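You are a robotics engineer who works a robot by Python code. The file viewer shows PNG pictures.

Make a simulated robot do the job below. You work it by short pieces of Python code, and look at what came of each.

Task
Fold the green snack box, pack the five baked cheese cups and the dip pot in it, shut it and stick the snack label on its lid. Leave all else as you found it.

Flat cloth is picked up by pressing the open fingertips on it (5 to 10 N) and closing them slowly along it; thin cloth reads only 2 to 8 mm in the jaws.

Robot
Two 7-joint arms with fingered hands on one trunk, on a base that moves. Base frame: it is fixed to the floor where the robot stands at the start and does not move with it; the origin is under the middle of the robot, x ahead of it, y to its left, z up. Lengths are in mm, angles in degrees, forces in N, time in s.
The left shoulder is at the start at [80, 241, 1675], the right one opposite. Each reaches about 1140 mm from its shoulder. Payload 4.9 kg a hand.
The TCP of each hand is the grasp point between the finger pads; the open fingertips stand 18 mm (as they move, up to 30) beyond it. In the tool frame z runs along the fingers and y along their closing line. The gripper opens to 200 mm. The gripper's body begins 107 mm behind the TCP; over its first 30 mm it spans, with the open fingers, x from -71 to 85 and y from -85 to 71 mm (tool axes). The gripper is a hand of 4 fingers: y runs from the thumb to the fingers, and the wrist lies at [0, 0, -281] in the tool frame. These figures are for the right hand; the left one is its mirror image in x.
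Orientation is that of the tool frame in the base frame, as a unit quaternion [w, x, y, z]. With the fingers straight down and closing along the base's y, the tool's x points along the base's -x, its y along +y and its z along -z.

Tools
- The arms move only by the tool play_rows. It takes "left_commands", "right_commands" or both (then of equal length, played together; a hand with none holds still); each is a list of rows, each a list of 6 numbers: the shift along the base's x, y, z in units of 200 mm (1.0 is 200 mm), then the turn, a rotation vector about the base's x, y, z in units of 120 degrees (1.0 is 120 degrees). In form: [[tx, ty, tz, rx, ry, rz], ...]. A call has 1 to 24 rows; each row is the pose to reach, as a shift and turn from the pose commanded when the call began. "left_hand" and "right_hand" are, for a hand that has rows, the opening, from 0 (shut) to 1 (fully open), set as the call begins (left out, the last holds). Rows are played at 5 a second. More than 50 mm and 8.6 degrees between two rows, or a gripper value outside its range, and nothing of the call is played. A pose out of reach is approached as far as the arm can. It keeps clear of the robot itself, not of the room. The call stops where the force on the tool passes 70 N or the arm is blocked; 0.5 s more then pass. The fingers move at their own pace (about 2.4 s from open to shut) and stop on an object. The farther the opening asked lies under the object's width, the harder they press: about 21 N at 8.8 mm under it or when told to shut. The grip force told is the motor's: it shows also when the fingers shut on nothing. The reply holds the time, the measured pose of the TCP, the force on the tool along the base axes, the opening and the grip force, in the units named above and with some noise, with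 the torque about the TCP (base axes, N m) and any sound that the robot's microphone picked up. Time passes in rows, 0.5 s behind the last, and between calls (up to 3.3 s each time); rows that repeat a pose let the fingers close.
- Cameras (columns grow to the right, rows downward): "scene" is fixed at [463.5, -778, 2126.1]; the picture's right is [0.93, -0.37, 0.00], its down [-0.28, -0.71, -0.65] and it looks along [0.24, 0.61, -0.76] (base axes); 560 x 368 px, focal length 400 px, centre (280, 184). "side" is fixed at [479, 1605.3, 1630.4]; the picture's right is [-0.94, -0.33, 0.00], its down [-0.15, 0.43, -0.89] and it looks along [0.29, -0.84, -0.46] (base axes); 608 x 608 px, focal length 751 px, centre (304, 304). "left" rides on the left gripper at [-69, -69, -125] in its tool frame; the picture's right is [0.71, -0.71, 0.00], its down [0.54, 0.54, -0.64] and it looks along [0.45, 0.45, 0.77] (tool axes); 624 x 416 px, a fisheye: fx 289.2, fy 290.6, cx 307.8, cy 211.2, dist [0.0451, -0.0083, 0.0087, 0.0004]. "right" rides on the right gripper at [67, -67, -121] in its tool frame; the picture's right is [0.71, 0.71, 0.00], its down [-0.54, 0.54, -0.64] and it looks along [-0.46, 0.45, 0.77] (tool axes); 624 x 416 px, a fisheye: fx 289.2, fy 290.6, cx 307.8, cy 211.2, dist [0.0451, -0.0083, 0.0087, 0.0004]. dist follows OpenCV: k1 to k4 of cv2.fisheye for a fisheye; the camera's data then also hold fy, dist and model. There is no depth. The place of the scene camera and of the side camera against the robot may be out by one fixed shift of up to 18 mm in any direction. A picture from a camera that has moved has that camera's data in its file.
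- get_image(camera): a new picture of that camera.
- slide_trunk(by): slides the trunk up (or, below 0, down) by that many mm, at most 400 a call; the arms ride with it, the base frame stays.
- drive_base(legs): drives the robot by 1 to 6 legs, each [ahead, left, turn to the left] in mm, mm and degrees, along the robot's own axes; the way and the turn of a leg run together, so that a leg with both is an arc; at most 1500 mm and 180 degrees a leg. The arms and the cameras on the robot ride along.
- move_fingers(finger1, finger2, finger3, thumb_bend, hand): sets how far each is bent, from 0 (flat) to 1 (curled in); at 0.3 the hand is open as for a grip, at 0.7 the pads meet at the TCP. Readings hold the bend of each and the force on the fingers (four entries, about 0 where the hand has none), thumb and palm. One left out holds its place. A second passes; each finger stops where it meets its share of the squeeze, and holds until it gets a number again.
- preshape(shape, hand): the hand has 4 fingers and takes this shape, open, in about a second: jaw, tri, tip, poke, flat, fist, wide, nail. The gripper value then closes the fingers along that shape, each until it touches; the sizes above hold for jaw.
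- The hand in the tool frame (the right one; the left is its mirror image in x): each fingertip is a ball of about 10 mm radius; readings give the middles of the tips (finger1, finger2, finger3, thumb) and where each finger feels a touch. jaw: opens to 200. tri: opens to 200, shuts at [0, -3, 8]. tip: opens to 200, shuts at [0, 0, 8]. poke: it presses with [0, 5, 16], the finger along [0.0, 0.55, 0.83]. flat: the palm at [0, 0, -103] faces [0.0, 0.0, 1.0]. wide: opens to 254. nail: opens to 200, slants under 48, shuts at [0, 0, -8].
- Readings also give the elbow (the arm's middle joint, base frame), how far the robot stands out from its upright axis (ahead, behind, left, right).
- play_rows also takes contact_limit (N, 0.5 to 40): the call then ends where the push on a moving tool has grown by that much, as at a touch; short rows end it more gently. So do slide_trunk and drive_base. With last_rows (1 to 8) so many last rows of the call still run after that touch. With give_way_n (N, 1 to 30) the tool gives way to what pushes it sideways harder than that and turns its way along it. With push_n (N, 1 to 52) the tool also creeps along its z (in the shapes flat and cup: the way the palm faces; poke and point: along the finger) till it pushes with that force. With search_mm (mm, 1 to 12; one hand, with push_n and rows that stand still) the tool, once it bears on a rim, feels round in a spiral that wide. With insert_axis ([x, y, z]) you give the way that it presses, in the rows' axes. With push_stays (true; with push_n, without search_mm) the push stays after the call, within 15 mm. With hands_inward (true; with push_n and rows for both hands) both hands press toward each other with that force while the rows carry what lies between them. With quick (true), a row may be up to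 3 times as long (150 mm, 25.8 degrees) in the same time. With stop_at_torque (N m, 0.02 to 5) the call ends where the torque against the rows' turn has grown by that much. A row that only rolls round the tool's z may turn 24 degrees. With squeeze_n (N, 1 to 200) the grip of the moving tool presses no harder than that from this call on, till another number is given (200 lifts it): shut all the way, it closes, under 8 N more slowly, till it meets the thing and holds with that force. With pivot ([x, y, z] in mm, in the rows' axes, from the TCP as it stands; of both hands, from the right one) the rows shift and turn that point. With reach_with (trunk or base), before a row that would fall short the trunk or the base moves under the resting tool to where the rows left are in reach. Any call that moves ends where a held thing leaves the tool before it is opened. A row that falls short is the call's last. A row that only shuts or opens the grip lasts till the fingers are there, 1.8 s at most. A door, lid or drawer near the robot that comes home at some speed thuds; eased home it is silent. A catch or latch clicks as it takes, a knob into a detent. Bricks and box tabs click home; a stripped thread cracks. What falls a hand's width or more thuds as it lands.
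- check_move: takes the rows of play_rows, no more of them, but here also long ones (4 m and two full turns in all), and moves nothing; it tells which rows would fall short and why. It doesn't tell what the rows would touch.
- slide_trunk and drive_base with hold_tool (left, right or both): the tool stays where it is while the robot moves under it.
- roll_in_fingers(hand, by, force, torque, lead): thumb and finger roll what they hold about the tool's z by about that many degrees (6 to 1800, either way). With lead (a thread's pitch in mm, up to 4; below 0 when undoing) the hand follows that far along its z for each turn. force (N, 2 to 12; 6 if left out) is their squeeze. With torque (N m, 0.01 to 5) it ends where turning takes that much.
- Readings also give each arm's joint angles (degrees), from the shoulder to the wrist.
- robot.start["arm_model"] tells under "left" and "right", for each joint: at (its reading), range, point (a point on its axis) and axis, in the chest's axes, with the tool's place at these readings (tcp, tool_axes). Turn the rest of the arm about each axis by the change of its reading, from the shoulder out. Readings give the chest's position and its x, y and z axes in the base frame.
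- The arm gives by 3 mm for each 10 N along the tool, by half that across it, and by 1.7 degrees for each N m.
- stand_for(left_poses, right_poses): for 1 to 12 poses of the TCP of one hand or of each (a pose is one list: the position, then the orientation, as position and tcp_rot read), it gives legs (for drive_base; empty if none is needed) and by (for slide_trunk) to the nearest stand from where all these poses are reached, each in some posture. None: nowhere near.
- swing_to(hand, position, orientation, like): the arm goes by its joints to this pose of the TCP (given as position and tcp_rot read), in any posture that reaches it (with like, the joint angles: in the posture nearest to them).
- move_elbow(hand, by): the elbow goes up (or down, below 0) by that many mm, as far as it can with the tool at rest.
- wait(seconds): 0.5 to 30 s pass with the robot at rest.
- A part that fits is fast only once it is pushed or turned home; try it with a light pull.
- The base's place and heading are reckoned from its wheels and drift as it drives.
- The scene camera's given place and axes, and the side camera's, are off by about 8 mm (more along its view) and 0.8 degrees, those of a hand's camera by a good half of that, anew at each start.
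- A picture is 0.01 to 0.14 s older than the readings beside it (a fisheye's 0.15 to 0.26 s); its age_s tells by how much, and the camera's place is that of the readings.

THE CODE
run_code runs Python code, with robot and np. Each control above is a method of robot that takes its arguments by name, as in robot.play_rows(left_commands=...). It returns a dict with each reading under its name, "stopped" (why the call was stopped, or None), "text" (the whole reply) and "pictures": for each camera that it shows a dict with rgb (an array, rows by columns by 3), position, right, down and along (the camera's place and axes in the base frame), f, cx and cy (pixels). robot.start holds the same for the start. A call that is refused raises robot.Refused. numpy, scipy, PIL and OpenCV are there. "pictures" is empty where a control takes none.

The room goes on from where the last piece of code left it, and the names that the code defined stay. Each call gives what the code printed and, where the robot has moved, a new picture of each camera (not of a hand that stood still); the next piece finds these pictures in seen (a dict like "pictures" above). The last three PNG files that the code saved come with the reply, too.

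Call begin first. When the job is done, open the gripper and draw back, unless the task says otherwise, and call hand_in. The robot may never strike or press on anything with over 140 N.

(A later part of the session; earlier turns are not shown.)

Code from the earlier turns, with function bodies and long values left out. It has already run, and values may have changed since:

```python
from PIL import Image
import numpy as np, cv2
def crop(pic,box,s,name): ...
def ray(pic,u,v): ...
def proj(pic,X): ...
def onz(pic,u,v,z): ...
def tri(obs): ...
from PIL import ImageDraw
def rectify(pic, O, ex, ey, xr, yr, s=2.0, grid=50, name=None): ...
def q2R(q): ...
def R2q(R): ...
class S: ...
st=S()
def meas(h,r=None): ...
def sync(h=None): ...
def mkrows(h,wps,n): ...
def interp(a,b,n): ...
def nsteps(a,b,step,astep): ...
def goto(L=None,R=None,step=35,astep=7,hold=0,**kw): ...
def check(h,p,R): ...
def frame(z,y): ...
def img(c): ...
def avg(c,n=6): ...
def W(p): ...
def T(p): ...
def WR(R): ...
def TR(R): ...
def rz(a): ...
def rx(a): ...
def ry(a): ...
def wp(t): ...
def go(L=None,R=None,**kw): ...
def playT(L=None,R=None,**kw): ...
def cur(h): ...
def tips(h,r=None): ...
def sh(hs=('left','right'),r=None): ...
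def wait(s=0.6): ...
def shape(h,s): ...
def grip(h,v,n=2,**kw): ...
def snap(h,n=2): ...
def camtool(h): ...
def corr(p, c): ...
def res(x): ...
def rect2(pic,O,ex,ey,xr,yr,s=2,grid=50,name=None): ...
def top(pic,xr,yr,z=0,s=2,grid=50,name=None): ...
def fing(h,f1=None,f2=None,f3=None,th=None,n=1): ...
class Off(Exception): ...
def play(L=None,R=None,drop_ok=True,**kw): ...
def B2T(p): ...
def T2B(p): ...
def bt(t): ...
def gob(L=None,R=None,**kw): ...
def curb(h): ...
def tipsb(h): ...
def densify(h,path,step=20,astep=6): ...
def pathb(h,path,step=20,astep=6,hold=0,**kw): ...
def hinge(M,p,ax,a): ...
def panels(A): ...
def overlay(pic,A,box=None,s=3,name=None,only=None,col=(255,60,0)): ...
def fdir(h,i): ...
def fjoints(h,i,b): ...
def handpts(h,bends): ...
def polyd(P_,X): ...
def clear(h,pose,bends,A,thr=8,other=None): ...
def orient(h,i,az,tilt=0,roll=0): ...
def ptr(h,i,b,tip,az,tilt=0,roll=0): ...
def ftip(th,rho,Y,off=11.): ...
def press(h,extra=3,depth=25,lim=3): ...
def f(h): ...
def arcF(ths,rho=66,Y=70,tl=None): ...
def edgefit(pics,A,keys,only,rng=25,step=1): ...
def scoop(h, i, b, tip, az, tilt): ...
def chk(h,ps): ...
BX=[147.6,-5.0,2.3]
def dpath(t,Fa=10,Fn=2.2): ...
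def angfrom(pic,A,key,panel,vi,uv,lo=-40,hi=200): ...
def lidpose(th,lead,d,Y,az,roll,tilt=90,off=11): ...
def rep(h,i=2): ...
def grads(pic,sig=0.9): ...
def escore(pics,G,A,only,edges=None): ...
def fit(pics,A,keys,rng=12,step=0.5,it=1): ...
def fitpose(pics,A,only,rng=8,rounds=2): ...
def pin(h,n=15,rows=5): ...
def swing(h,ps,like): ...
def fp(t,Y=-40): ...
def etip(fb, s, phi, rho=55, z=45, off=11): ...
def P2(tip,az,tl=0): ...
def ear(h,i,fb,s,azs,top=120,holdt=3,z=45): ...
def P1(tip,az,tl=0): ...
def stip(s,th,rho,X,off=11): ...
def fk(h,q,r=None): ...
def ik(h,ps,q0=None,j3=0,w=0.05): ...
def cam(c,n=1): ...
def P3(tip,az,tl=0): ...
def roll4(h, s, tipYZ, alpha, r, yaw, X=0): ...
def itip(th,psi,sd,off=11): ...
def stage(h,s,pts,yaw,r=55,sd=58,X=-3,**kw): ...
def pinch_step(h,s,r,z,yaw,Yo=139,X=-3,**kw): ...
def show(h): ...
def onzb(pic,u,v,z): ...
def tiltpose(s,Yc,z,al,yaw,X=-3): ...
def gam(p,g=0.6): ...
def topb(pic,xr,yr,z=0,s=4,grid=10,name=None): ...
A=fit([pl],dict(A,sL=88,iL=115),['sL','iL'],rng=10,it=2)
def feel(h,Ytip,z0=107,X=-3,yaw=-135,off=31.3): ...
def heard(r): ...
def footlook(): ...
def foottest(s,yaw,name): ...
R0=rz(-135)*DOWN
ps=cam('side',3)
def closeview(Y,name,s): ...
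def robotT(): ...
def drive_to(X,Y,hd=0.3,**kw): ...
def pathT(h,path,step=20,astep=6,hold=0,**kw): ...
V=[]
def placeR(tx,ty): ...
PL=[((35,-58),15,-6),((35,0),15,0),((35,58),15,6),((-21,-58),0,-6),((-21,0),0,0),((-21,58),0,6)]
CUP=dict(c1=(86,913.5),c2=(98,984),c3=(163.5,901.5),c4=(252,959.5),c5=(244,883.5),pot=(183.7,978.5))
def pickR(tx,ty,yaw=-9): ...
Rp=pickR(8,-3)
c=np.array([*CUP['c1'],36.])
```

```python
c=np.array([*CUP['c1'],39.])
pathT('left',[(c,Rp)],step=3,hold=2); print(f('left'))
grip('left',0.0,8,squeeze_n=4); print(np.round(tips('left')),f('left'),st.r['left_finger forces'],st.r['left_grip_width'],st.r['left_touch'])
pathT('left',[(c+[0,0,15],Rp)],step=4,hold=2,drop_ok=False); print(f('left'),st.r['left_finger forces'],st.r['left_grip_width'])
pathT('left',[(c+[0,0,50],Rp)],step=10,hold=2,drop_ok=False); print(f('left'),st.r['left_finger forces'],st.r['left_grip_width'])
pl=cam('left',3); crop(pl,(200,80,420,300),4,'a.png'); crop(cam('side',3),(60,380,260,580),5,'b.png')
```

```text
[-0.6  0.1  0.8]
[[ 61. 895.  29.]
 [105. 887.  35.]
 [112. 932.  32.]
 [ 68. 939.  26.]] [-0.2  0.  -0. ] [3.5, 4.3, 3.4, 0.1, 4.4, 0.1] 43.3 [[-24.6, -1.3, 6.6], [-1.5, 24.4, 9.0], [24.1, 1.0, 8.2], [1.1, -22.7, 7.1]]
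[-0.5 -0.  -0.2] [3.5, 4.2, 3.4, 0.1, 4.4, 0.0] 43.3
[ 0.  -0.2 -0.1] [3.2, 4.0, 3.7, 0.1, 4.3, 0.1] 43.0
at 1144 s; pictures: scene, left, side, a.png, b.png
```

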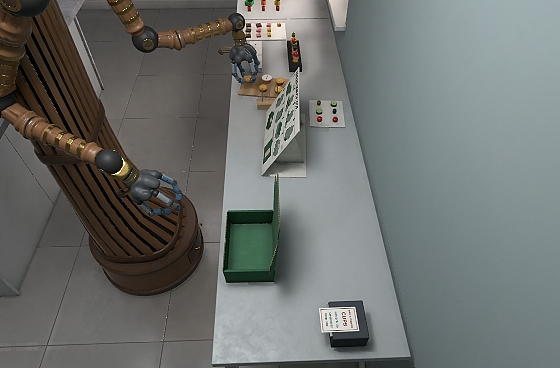

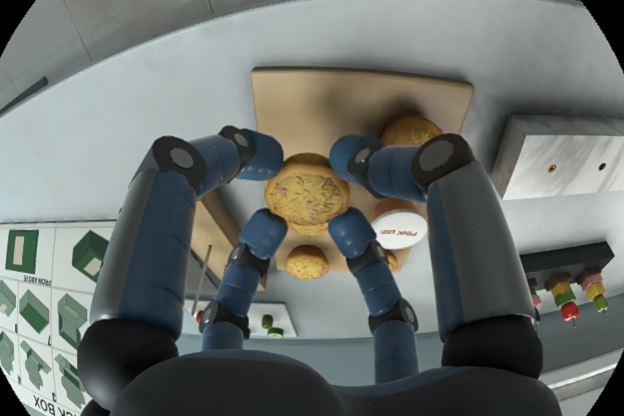

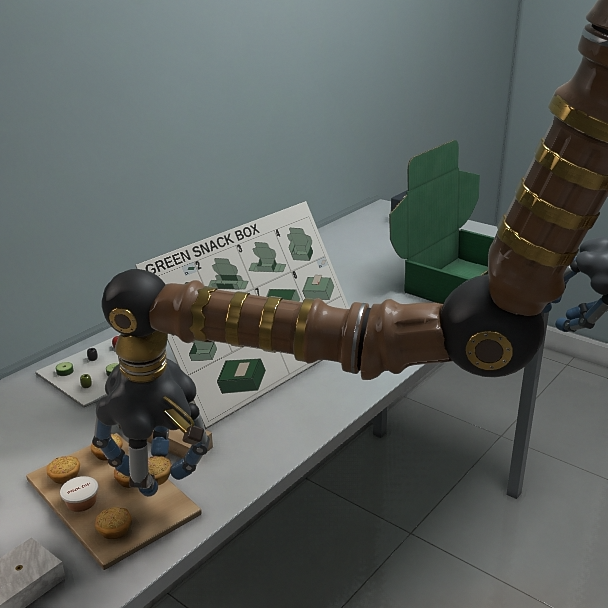

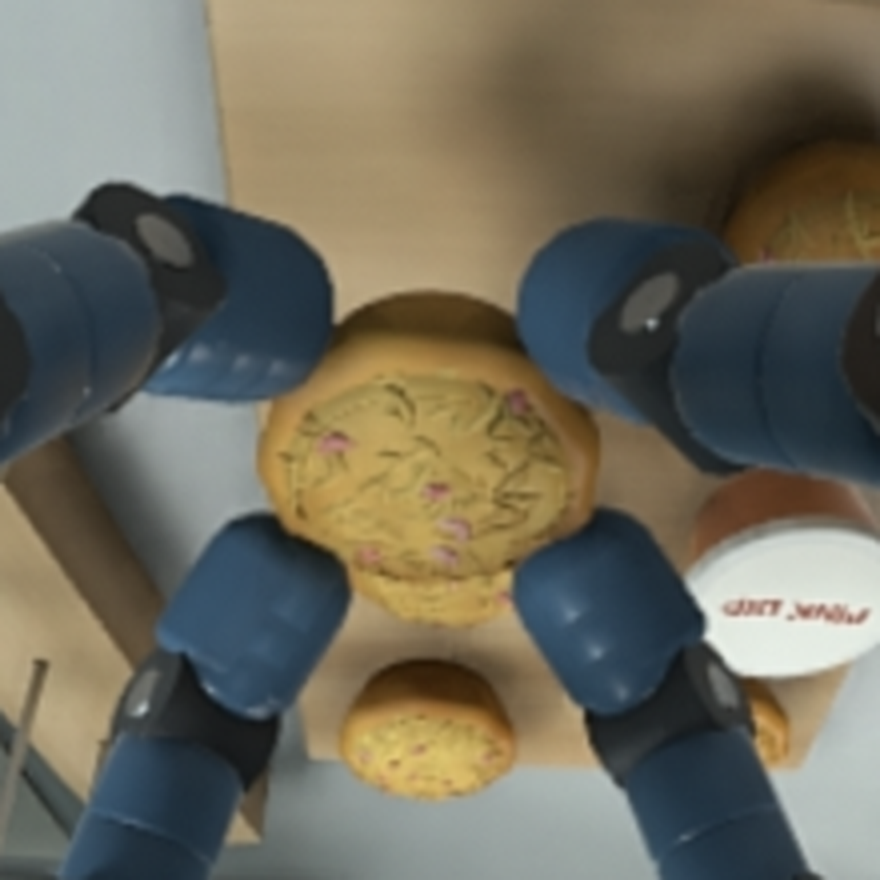

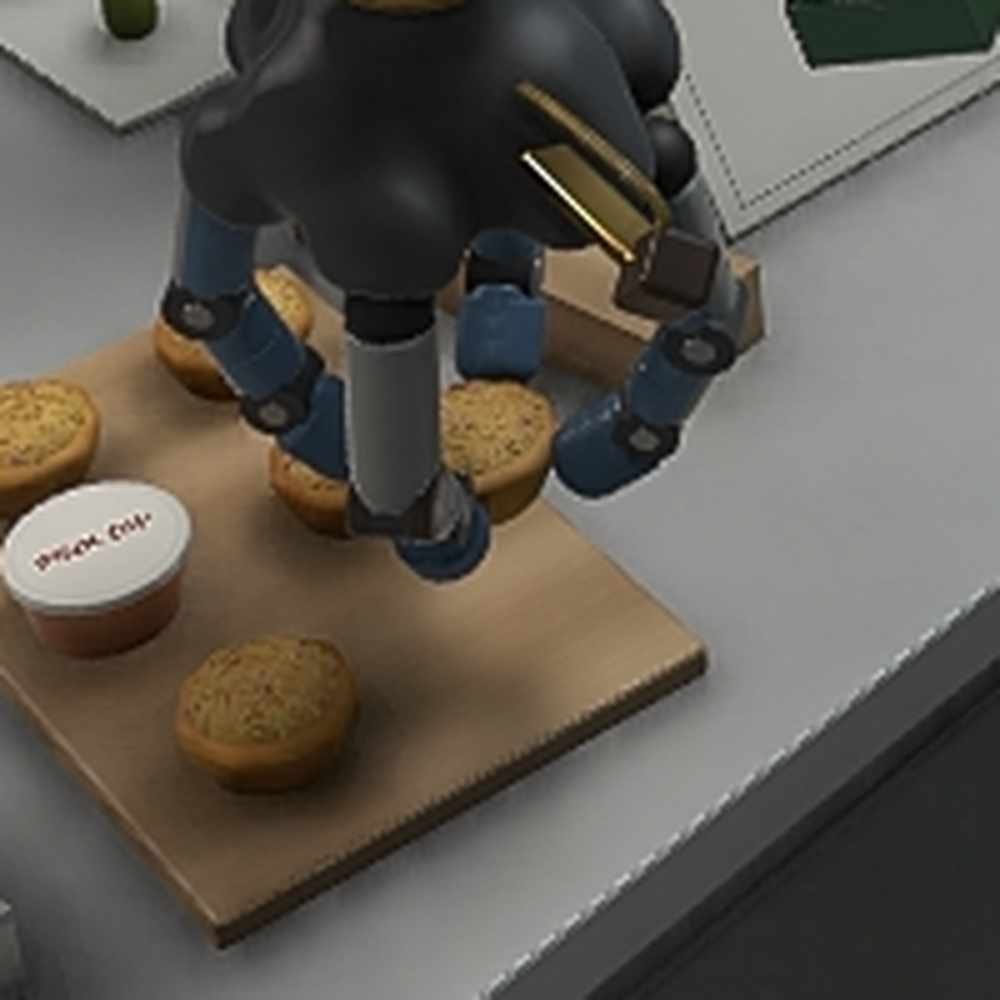

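```python
def to_box(Rc):
    p,R=cur('left')
    pathT('left',[(np.array([p[0],p[1],135.]),R),(np.array([45,max(p[1],900)-10,135.]),R),(np.array([45,820,135.]),Rc)],step=22,hold=1,drop_ok=False)
    drive_to(-572,-20); print('grip',st.r['left_grip_width'],st.r['left_finger forces'])
    pathb('left',[(np.array([-40,190,132.]),Rc),(np.array([-15,0,132.]),Rc)],step=22,hold=2,drop_ok=False); wait(0.5)
    pl=cam('left',3); b0=list(BX)
    fitpose([pl],A,['base','sR','iR','sL','iL'],10,3)
    overlay(pl,A,None,2,'a.png',only=['base','sR','iR','sL','iL','F','B']); return pl
pl=to_box(placeR(8,-3))
```

```text
drive None [] [-564.5  -23.6    1.4]
grip 43.1 [3.3, 4.1, 3.5, 0.0, 4.3, 0.0]
BX [114.8 -55.8   0.3]
at 1156 s; pictures: scene, right, left, side, a.png
```

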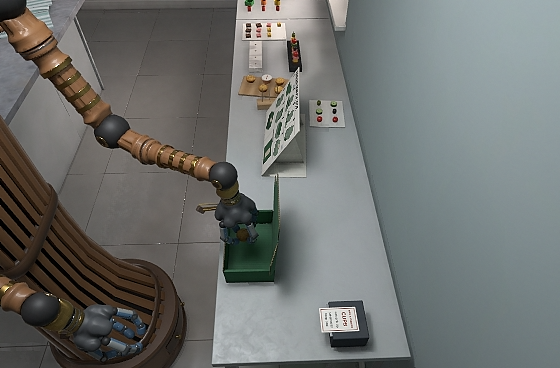

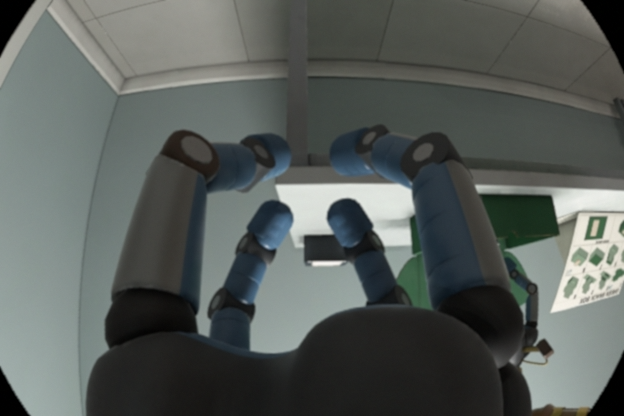

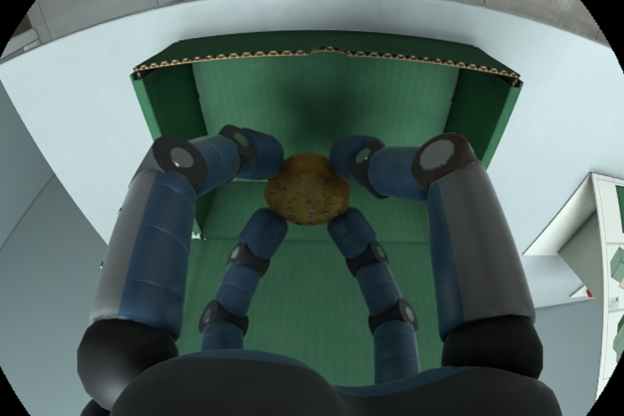

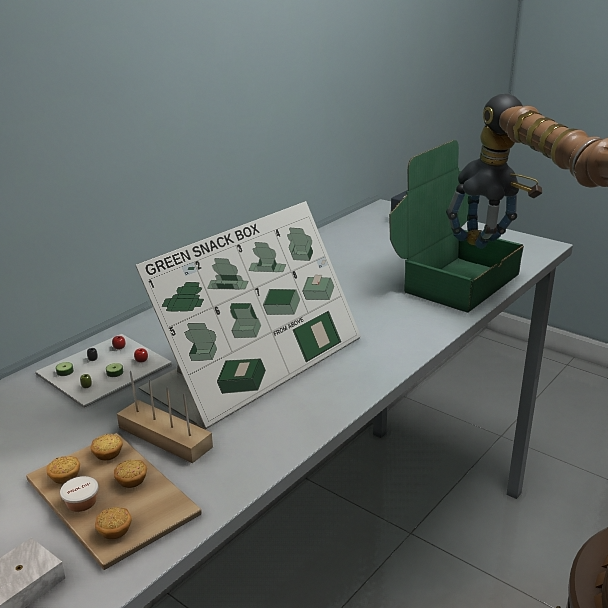

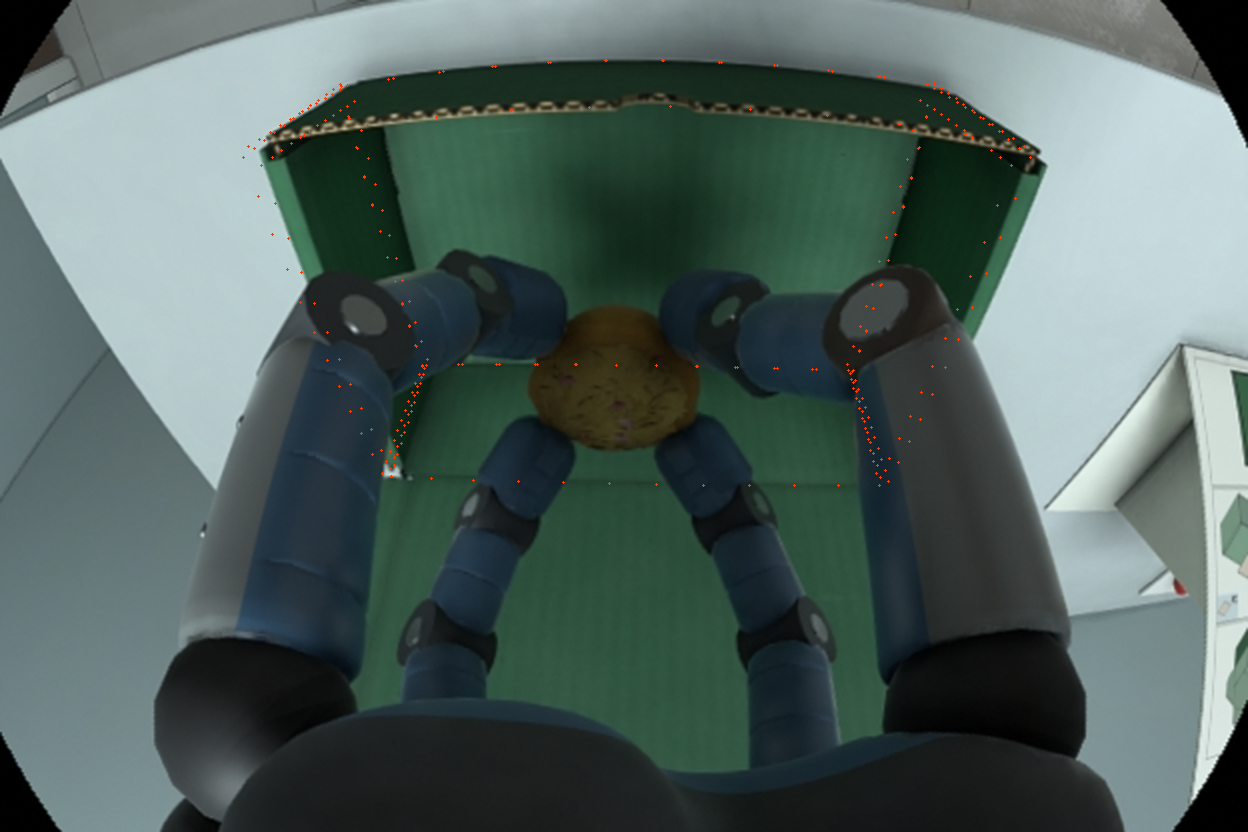

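```python
from scipy.ndimage import map_coordinates, gaussian_filter
def silfit(pic,rng=20,xs=(-80,-25),show=True):
    g=gaussian_filter(pic['rgb'][...,2].astype(float),0.7)
    def samp(Q):
        uv=proj(pic,W(B2T(Q)))-0.5; return map_coordinates(g,[uv[:,1],uv[:,0]],order=1,mode='nearest')
    n=30; Fq=np.c_[np.full(n,-82.8),np.linspace(-115,115,n),np.zeros(n)]
    Sq=[np.c_[np.linspace(*xs,15),np.full(15,s*127.3),np.full(15,79.5)] for s in (1,-1)]
    def sc(b,d):
        BX[:]=b
        return (samp(Fq-[d,0,0])-samp(Fq+[d,0,0])).mean()+sum((samp(q+[0,s*d,0])-samp(q-[0,s*d,0])).mean() for q,s in zip(Sq,(1,-1)))*0.5
    b=np.array(BX,float)
    for d,r,ra in ((4,rng,3),(2.5,rng/3,1.5),(1.5,2,0.6),(1,0.8,0.25)):
        for _ in range(2):
            for k,rr in ((1,r),(0,r),(2,ra)):
                ts=b[k]+np.linspace(-rr,rr,21); ss=[sc(np.where(np.arange(3)==k,t,b),d) for t in ts]; b[k]=ts[int(np.argmax(ss))]
    s_=sc(b,1.5); BX[:]=[float(v) for v in np.round(b,1)]; print('BX',BX,'score %.0f'%s_)
    if show: overlay(pic,A,(60,0,590,300),2.2,'a.png',only=['base','sR','sL','F','B'])
silfit(pl)
```

```text
BX [115.7, -49.5, -0.3] score 181
at 1156 s; pictures: a.png
```

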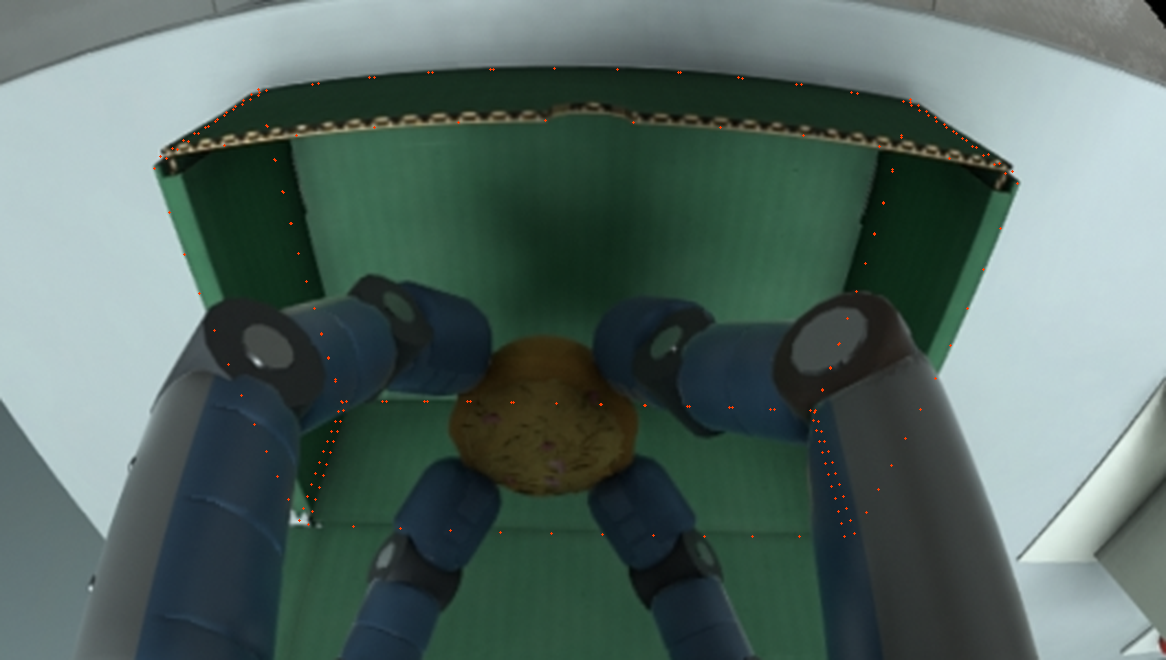

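```python
def place(x,y,tx,ty,zc=30,vopen=0.29):
    R=placeR(tx,ty); c=np.array([x,y,0.])
    pathb('left',[(c*[0.8,0.93,0]+[0,0,128],R),(c*[0.93,0.97,0]+[0,0,75],R),(c+[0,0,zc+9],R)],step=12,hold=2,drop_ok=False); print('above',f('left'),st.r['left_finger forces'])
    r=pathb('left',[(c+[0,0,zc-5],R)],step=1.5,contact_limit=1.5,drop_ok=False); print('down at',curb('left')[0],f('left'))
    grip('left',vopen,4); print('open',f('left'),st.r['left_finger forces'],np.round(tipsb('left')).tolist())
    p=curb('left')[0]
    pathb('left',[(p+[0,0,35],R),(c*[0.7,0.9,0]+[0,0,125],R)],step=10,hold=1)
    pathb('left',[(np.array([-15,0,130.]),placeR(10,0))],hold=2,left_hand=0.55); wait(0.5)
    pl=cam('left',3); silfit(pl,8,show=False); topb(gam(pl,.7),(-100,100),(-140,140),22,3.5,20,'a.png'); return pl
pl=place(34,-57,15,-5)
```

```text
above [ 0.4  0.3 -0.4] [3.6, 4.0, 3.8, 0.0, 3.8, 0.0]
  >> stopped in row 8 (left hand): the force on the tool changed by as much as was asked
down at [ 33.1 -57.2  30.1] [ 0.1 -0.2  0.6]
open [-0.   0.7  1.6] [0.6, 0.1, 0.1, 0.1, 2.8, 0.1] [[8.0, -85.0, 18.0], [61.0, -85.0, 32.0], [60.0, -31.0, 27.0], [8.0, -31.0, 13.0]]
BX [114.1, -50.3, 0.2] score 146
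at 1168 s; pictures: scene, left, side, a.png
```

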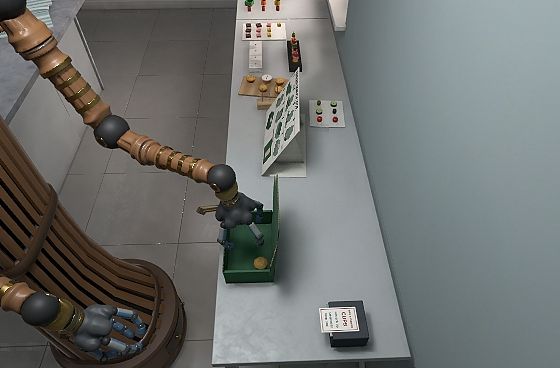

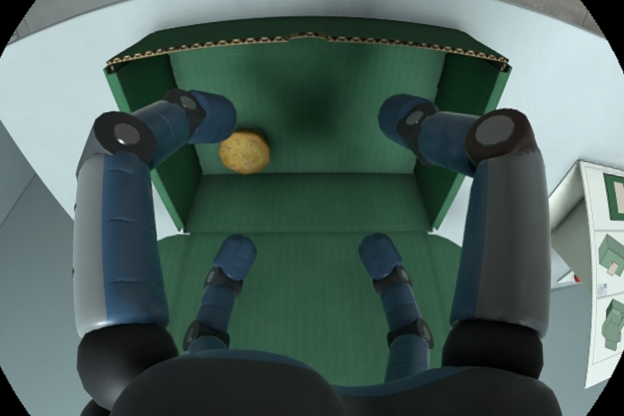

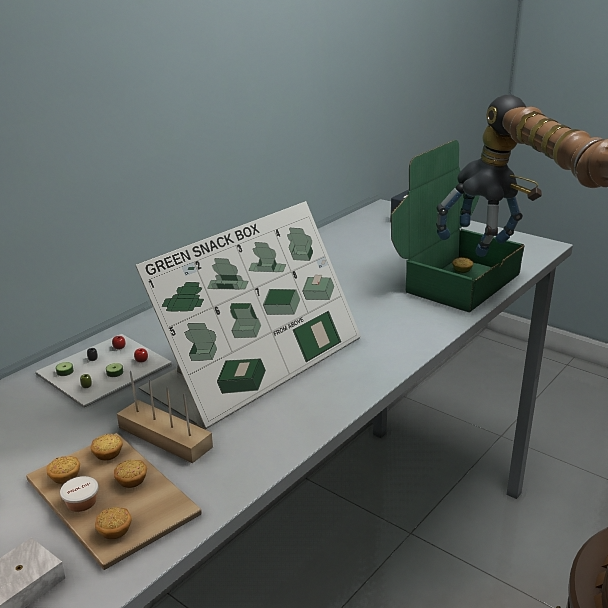

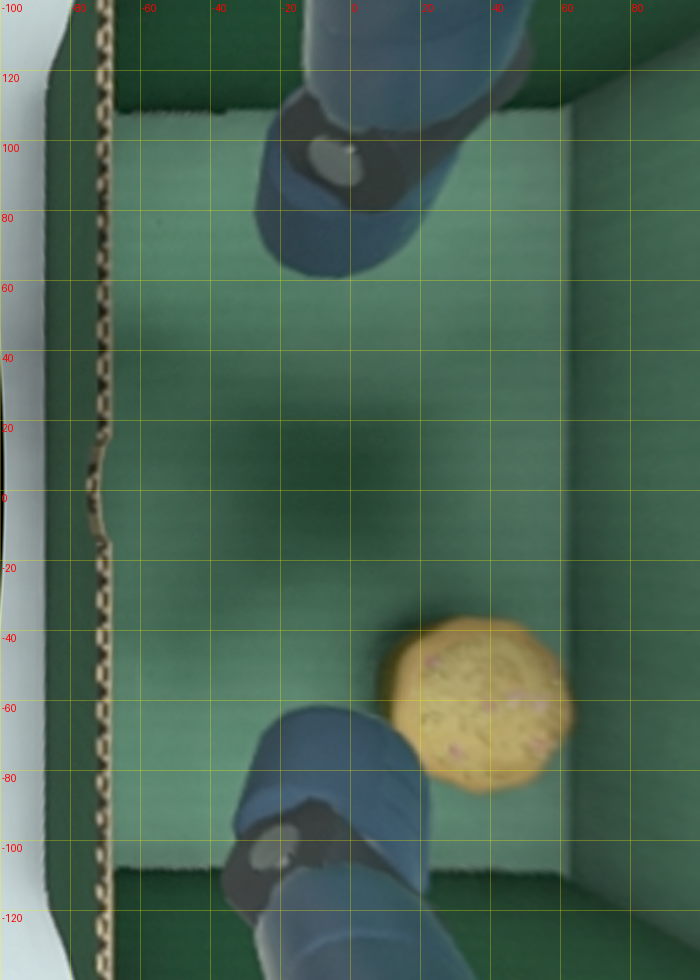

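```python
OFF=np.zeros(2)
def findcup(pic,c,z=31.5,r=24.7,white=False,rng=22):
    im=pic['rgb'].astype(float); s_=im.sum(2)+30
    g=gaussian_filter(im[...,2]/s_ if white else -im[...,2]/s_,0.6)
    a=np.radians(np.linspace(-115,115,40)); U=np.c_[np.cos(a),np.sin(a),0*a]
    def samp(Q):
        uv=proj(pic,W(Q))-0.5; return map_coordinates(g,[uv[:,1],uv[:,0]],order=1,mode='nearest')
    b=np.array([c[0],c[1],z],float)
    for rr,stp,d in ((rng,2,2.5),(2,.4,1.5)):
        best=(-9,None)
        for dx in np.arange(-rr,rr+.01,stp):
            for dy in np.arange(-rr,rr+.01,stp):
                q=b+[dx,dy,0]; s=np.clip(samp(q+U*(r-d))-samp(q+U*(r+d)),-.06,.06).mean()
                if s>best[0]: best=(s,q)
        b=best[1]
    im=Image.fromarray(pic['rgb']).resize((624*3,416*3),Image.LANCZOS); d=ImageDraw.Draw(im)
    a=np.radians(np.arange(0,360,10))
    for u,v in proj(pic,W(b+r*np.c_[np.cos(a),np.sin(a),0*a]))*3: d.ellipse([u-2,v-2,u+2,v+2],fill=(255,0,0))
    im.crop((500,100,1400,800)).save('a.png'); print('found',np.round(b,1),'score %.3f'%best[0]); return b[:2]
def to_cups(name,tx,ty,Xr=-520,Yr=480):
    global OFF
    pathb('left',[(np.array([-60,150,135.]),placeR(10,0)),(np.array([-95,400,135.]),placeR(10,0))],step=30,hold=1,left_hand=0.35)
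    drive_to(Xr,Yr)
    Rp=pickR(tx,ty); c=np.array(CUP[name])+OFF
    pathT('left',[(np.array([max(cur('left')[0][0],60),max(c[1],930),135.]),Rp),(np.array([c[0]-5,c[1],120.]),Rp)],hold=2); wait(0.5)
    pl=cam('left',3); b=findcup(pl,c,*((37.8,27,True) if name=='pot' else ())); OFF=b-np.array(CUP[name]); print('OFF',OFF); return b,Rp
b,Rp=to_cups('c2',8,0)
```

```text
drive None [] [-515.2  482.8    0.2]
found [ 97.2 989.6  31.5] score 0.055
OFF [-0.8  5.6]
at 1179 s; pictures: scene, right, left, side, a.png
```

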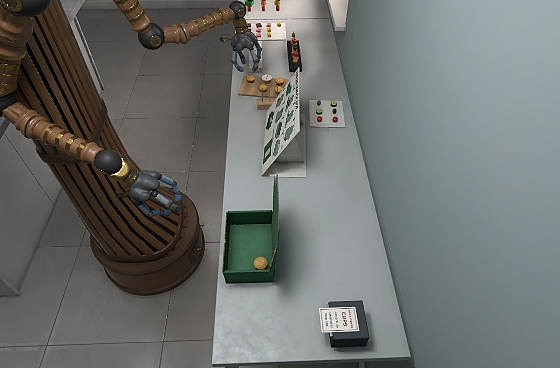

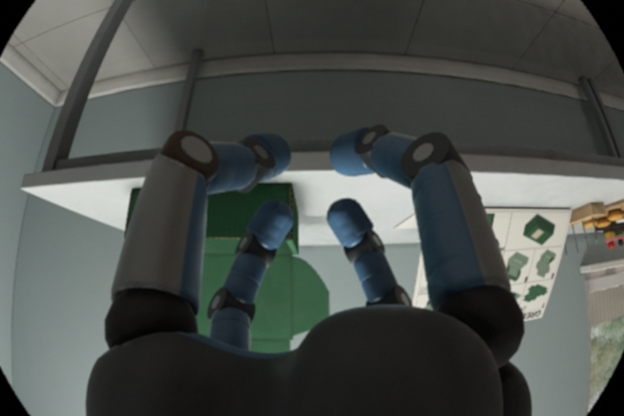

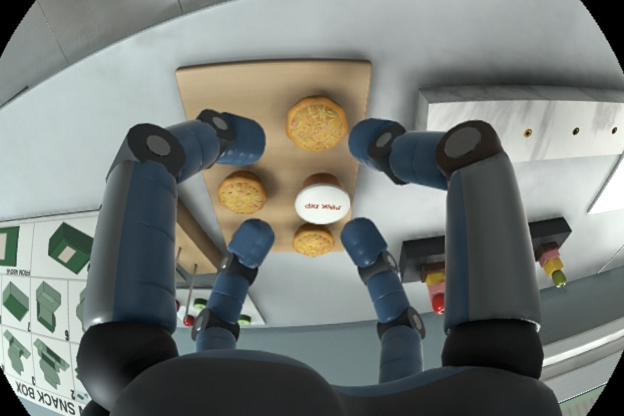

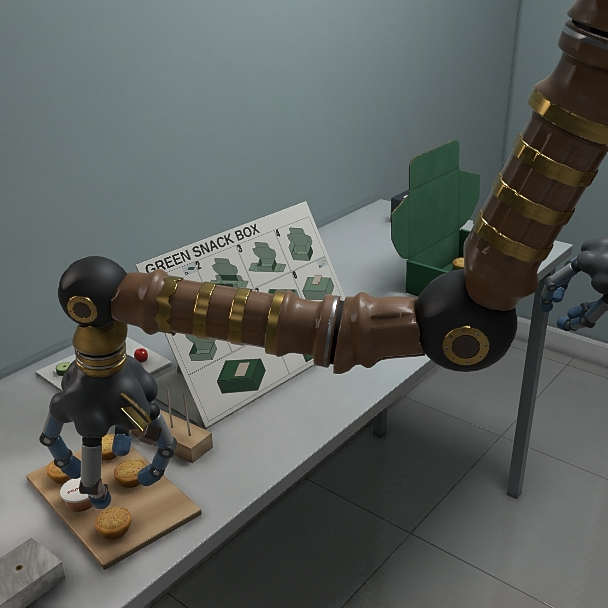

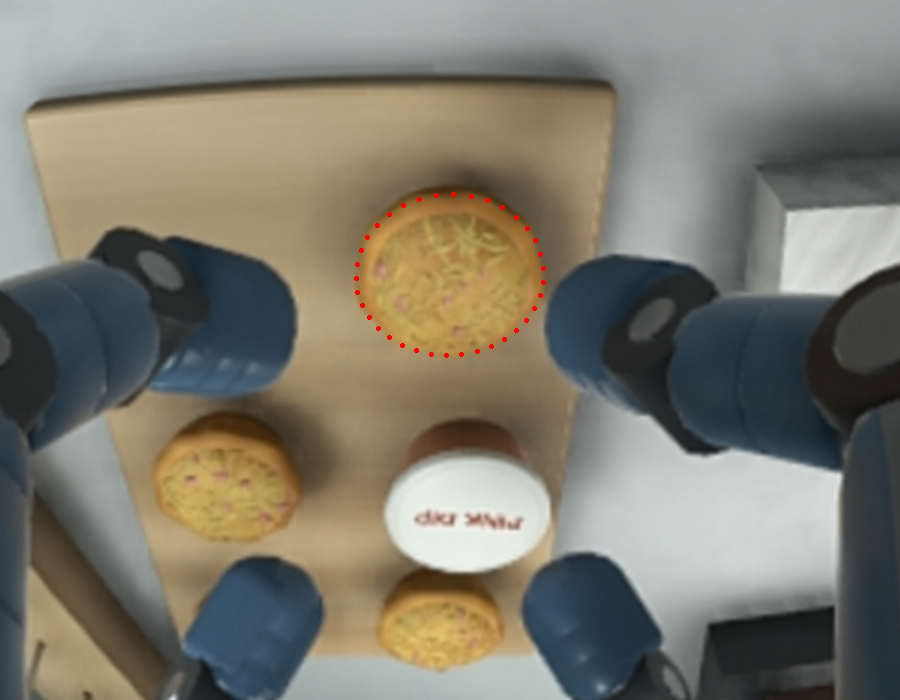

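```python
def pick(b,Rp,z=39,sq=4):
    c=np.array([b[0],b[1],z],float)
    pathT('left',[(c+[0,0,40],Rp),(c+[0,0,8],Rp)],step=9,hold=1)
    r=pathT('left',[(c,Rp)],step=3,hold=1,contact_limit=3); print('at',cur('left')[0],f('left'),st.r['left_finger forces'])
    assert abs(cur('left')[0][2]-z)<4
    grip('left',0.0,8,squeeze_n=sq); print('grip',st.r['left_finger forces'],st.r['left_grip_width'],f('left'))
    assert 36<st.r['left_grip_width']<58
    p=cur('left')[0]
    pathT('left',[(p+[0,0,15],Rp)],step=4,hold=1,drop_ok=False); pathT('left',[(p+[0,0,50],Rp)],step=10,hold=1,drop_ok=False); print('lifted',st.r['left_finger forces'],st.r['left_grip_width'])
def to_box(Rc):
    p,R=cur('left')
    pathT('left',[(np.array([p[0],p[1],135.]),R),(np.array([45,max(p[1],930)-10,135.]),R),(np.array([45,820,135.]),Rc)],step=22,hold=1,drop_ok=False)
    drive_to(-572,-20); print('grip',st.r['left_grip_width'],st.r['left_finger forces'])
    pathb('left',[(np.array([-45,190,132.]),Rc),(np.array([-25,0,132.]),Rc)],step=22,hold=2,drop_ok=False); wait(0.5)
    pl=cam('left',3); silfit(pl); return pl
pick(b,Rp); pl=to_box(placeR(8,0))
```

```text
at [ 97.2 989.6  39. ] [ 0.1 -1.   0. ] [0.1, 0.0, 0.1, 0.0, 0.0, 0.0]
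grip [3.6, 4.4, 3.0, 0.1, 4.6, 0.1] 42.1 [0.  0.1 0.2]
lifted [3.6, 4.5, 3.0, 0.0, 4.7, 0.0] 42.1
drive None [] [-570.   -16.7    0.6]
grip 42.7 [3.0, 4.4, 3.3, 0.0, 4.8, 0.0]
BX [118.0, -46.0, 0.5] score 160
at 1200 s; pictures: scene, right, left, side, a.png
```

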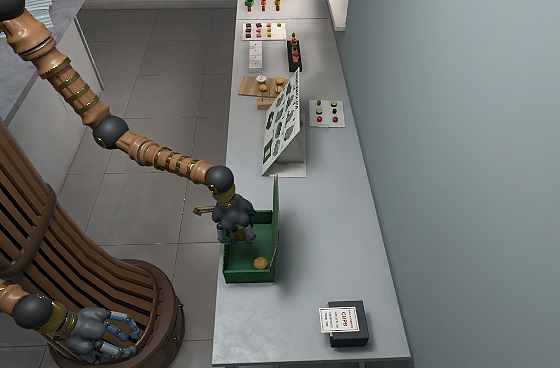

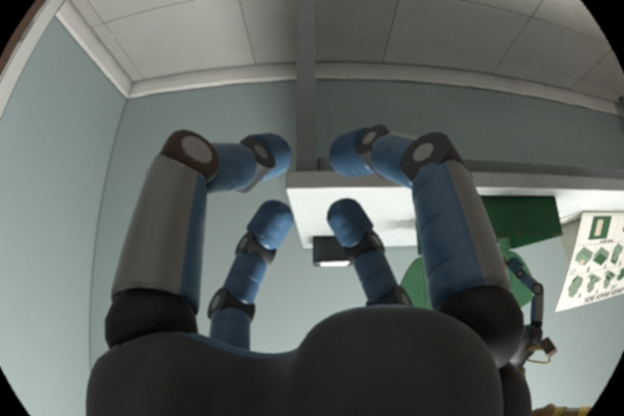

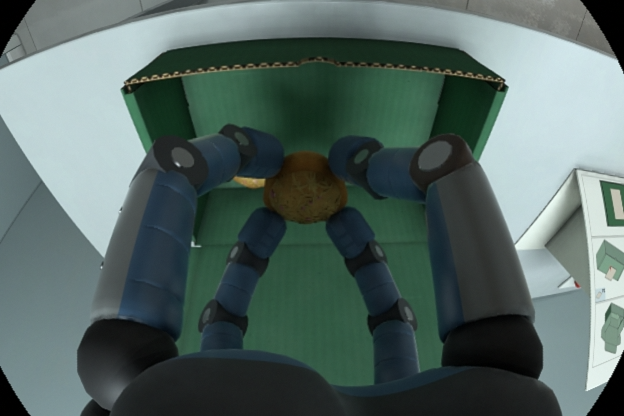

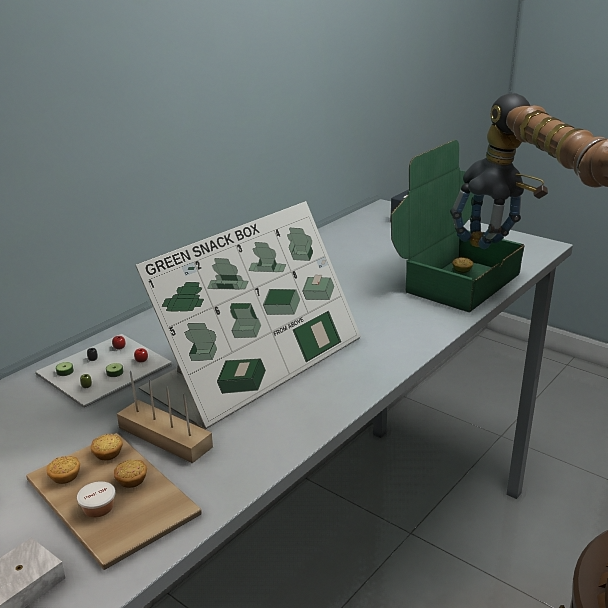

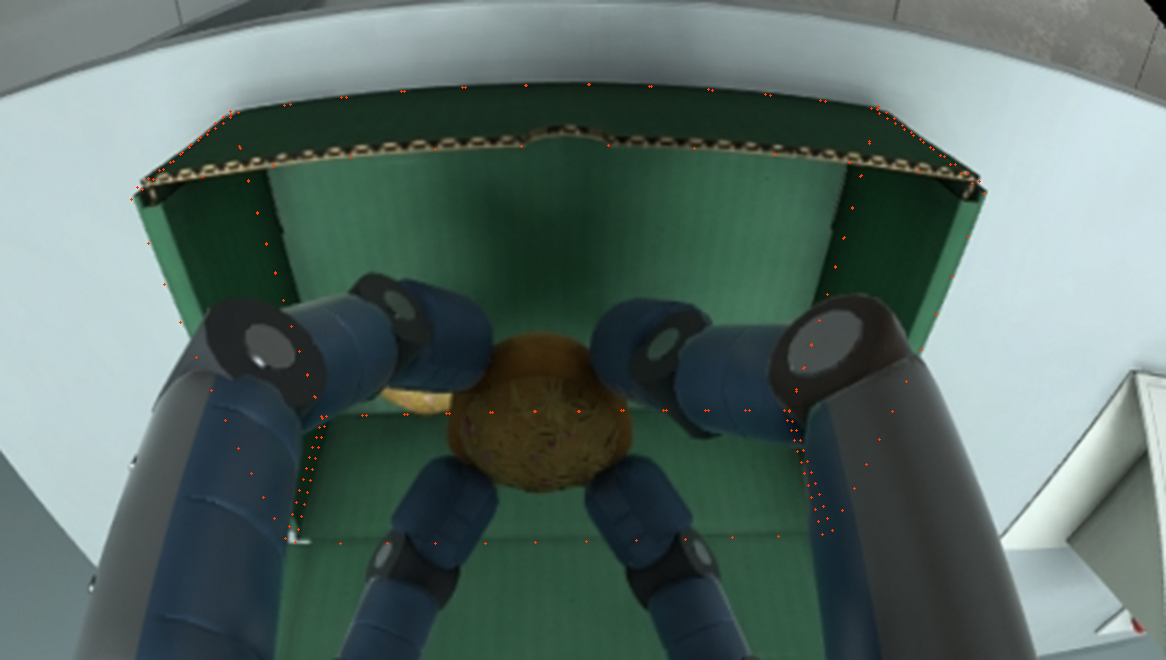

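```python
ps2=cam('side',3)
for p_,uv in ((ps,(79,490)),(ps2,(96,495))): print(T(onz(p_,*uv,860.5+38)))
pl=place(34,-2,15,0)
crop(ps2,(10,400,230,580),5,'b.png')
```

```text
[184.4 970.7  38. ]
[156.4 962.4  38. ]
above [ 0.1 -0.1 -0.3] [3.4, 4.1, 3.0, 0.0, 4.8, 0.0]
  >> stopped in row 7 (left hand): the force on the tool changed by as much as was asked
down at [34.8 -3.  31.9] [-0.8  0.6 -0.3]
open [-0.3  0.1 -0. ] [0.1, 0.6, 0.1, 0.0, 0.1, 0.1] [[10.0, -29.0, 18.0], [62.0, -28.0, 32.0], [62.0, 26.0, 32.0], [10.0, 25.0, 18.0]]
BX [117.8, -44.3, 0.6] score 138
at 1212 s; pictures: scene, left, side, a.png, b.png
```

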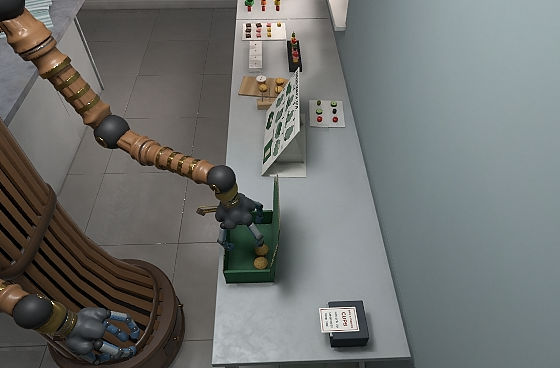

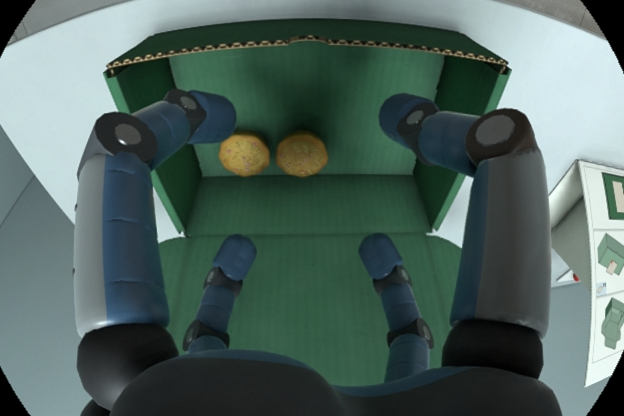

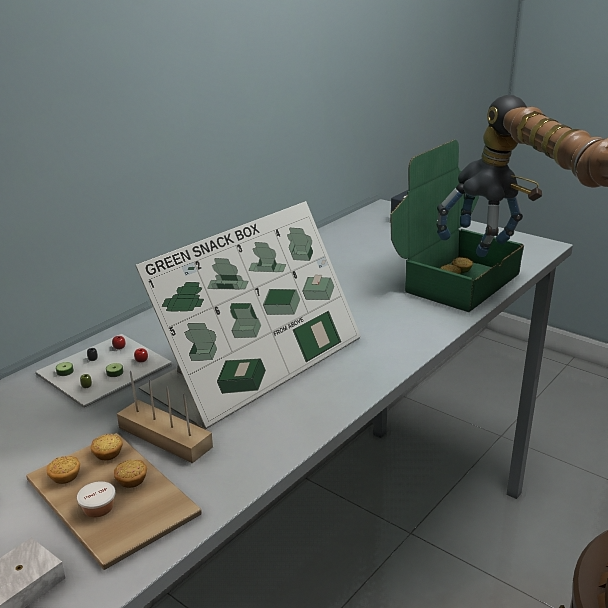

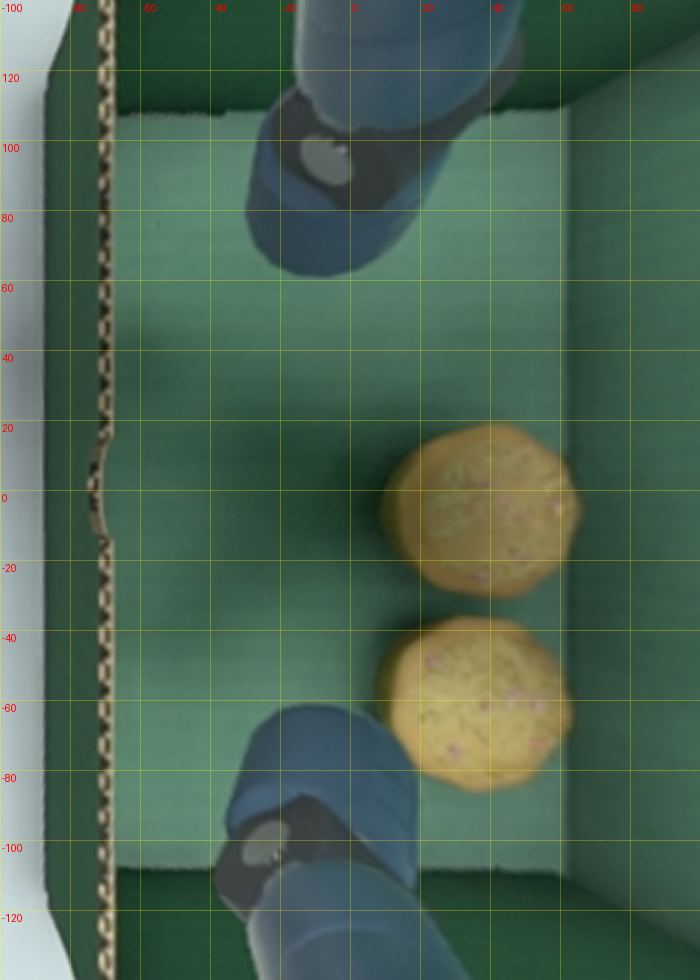

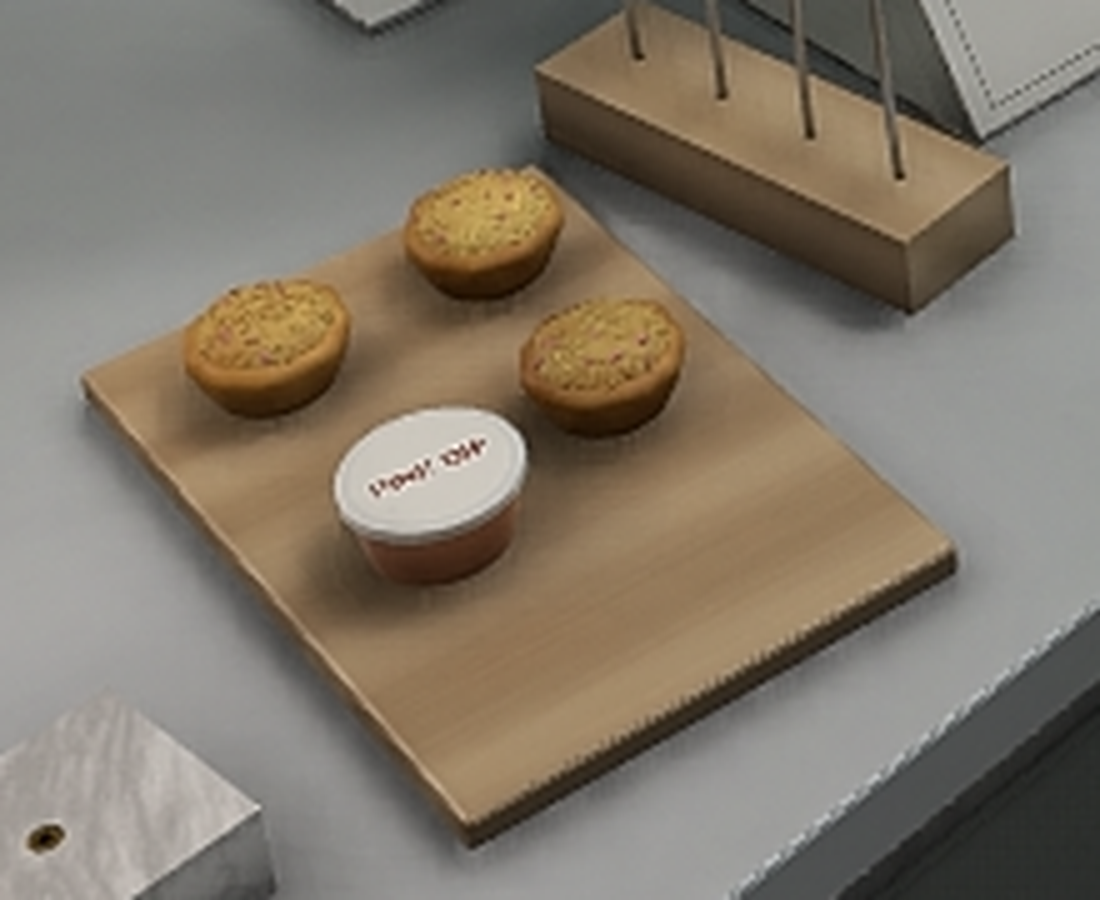

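```python
CUP['pot']=(155.7,970.2)
b,Rp=to_cups('pot',8,3,Xr=-500)
```

```text
drive None [] [-499.3  473.4    0.8]
found [144.5 985.4  37.8] score 0.059
OFF [-11.2  15.2]
at 1223 s; pictures: scene, right, left, side, a.png
```

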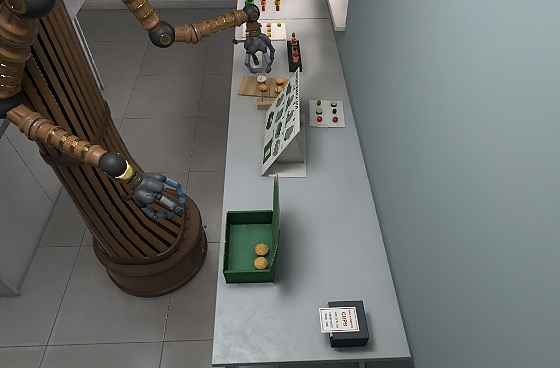

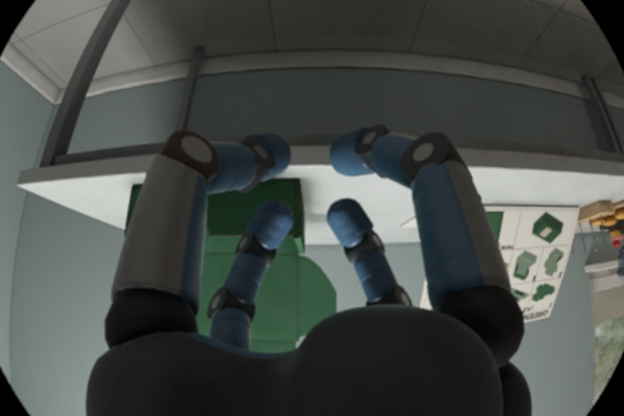

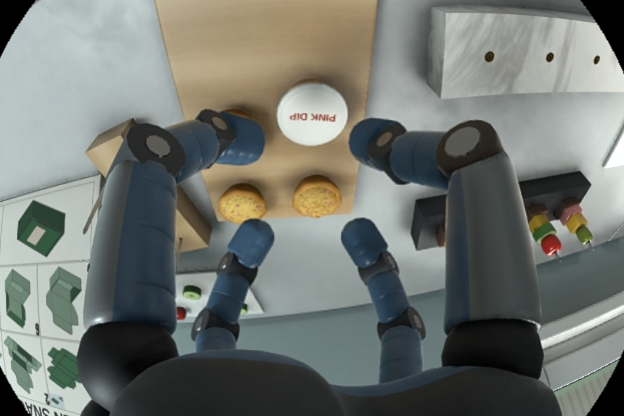

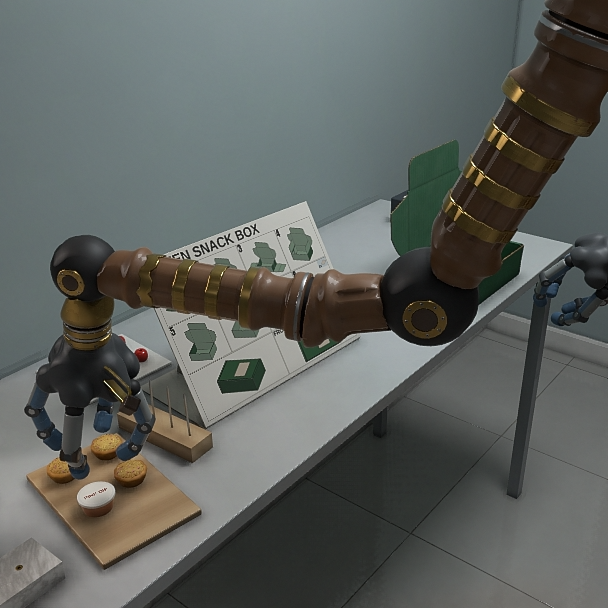

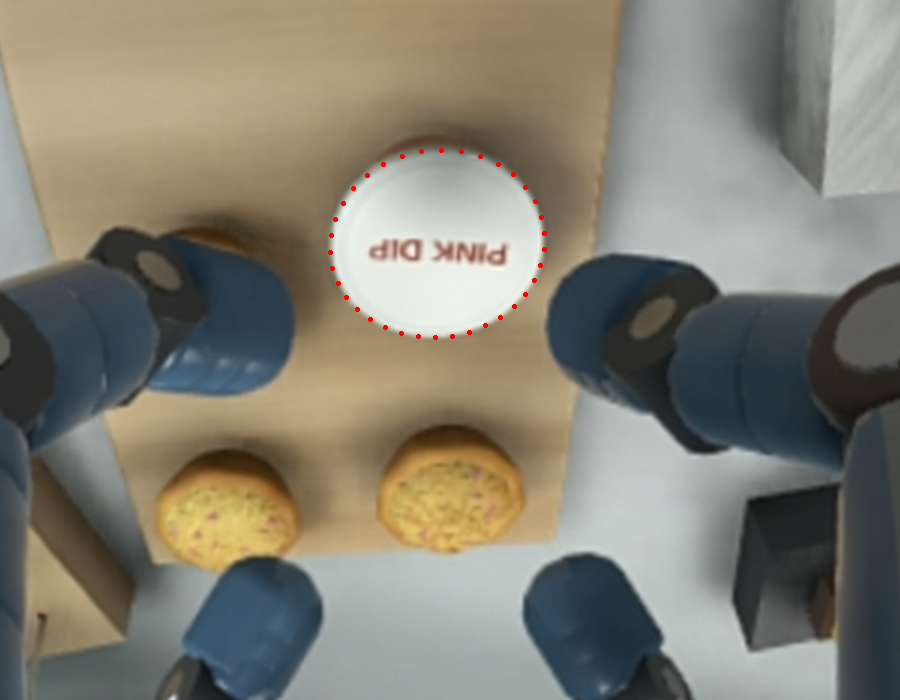

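```python
Rp=pickR(8,3,6)
pick(b,Rp,z=40.5); pl=to_box(placeR(8,3))
```

```text
at [144.5 985.4  40.5] [0.9 0.2 0.2] [0.1, 0.0, 0.1, 0.0, 0.0, 0.0]
grip [3.4, 4.7, 3.7, 0.0, 5.1, 0.0] 45.5 [-0.1  0.1  0.2]
lifted [3.4, 4.6, 3.6, 0.0, 4.9, 0.1] 45.5
drive None [] [-577.6  -15.5    0.9]
grip 46.0 [2.9, 5.8, 4.0, 0.0, 5.0, 0.1]
BX [122.1, -40.0, 1.0] score 188
at 1244 s; pictures: scene, right, left, side, a.png
```

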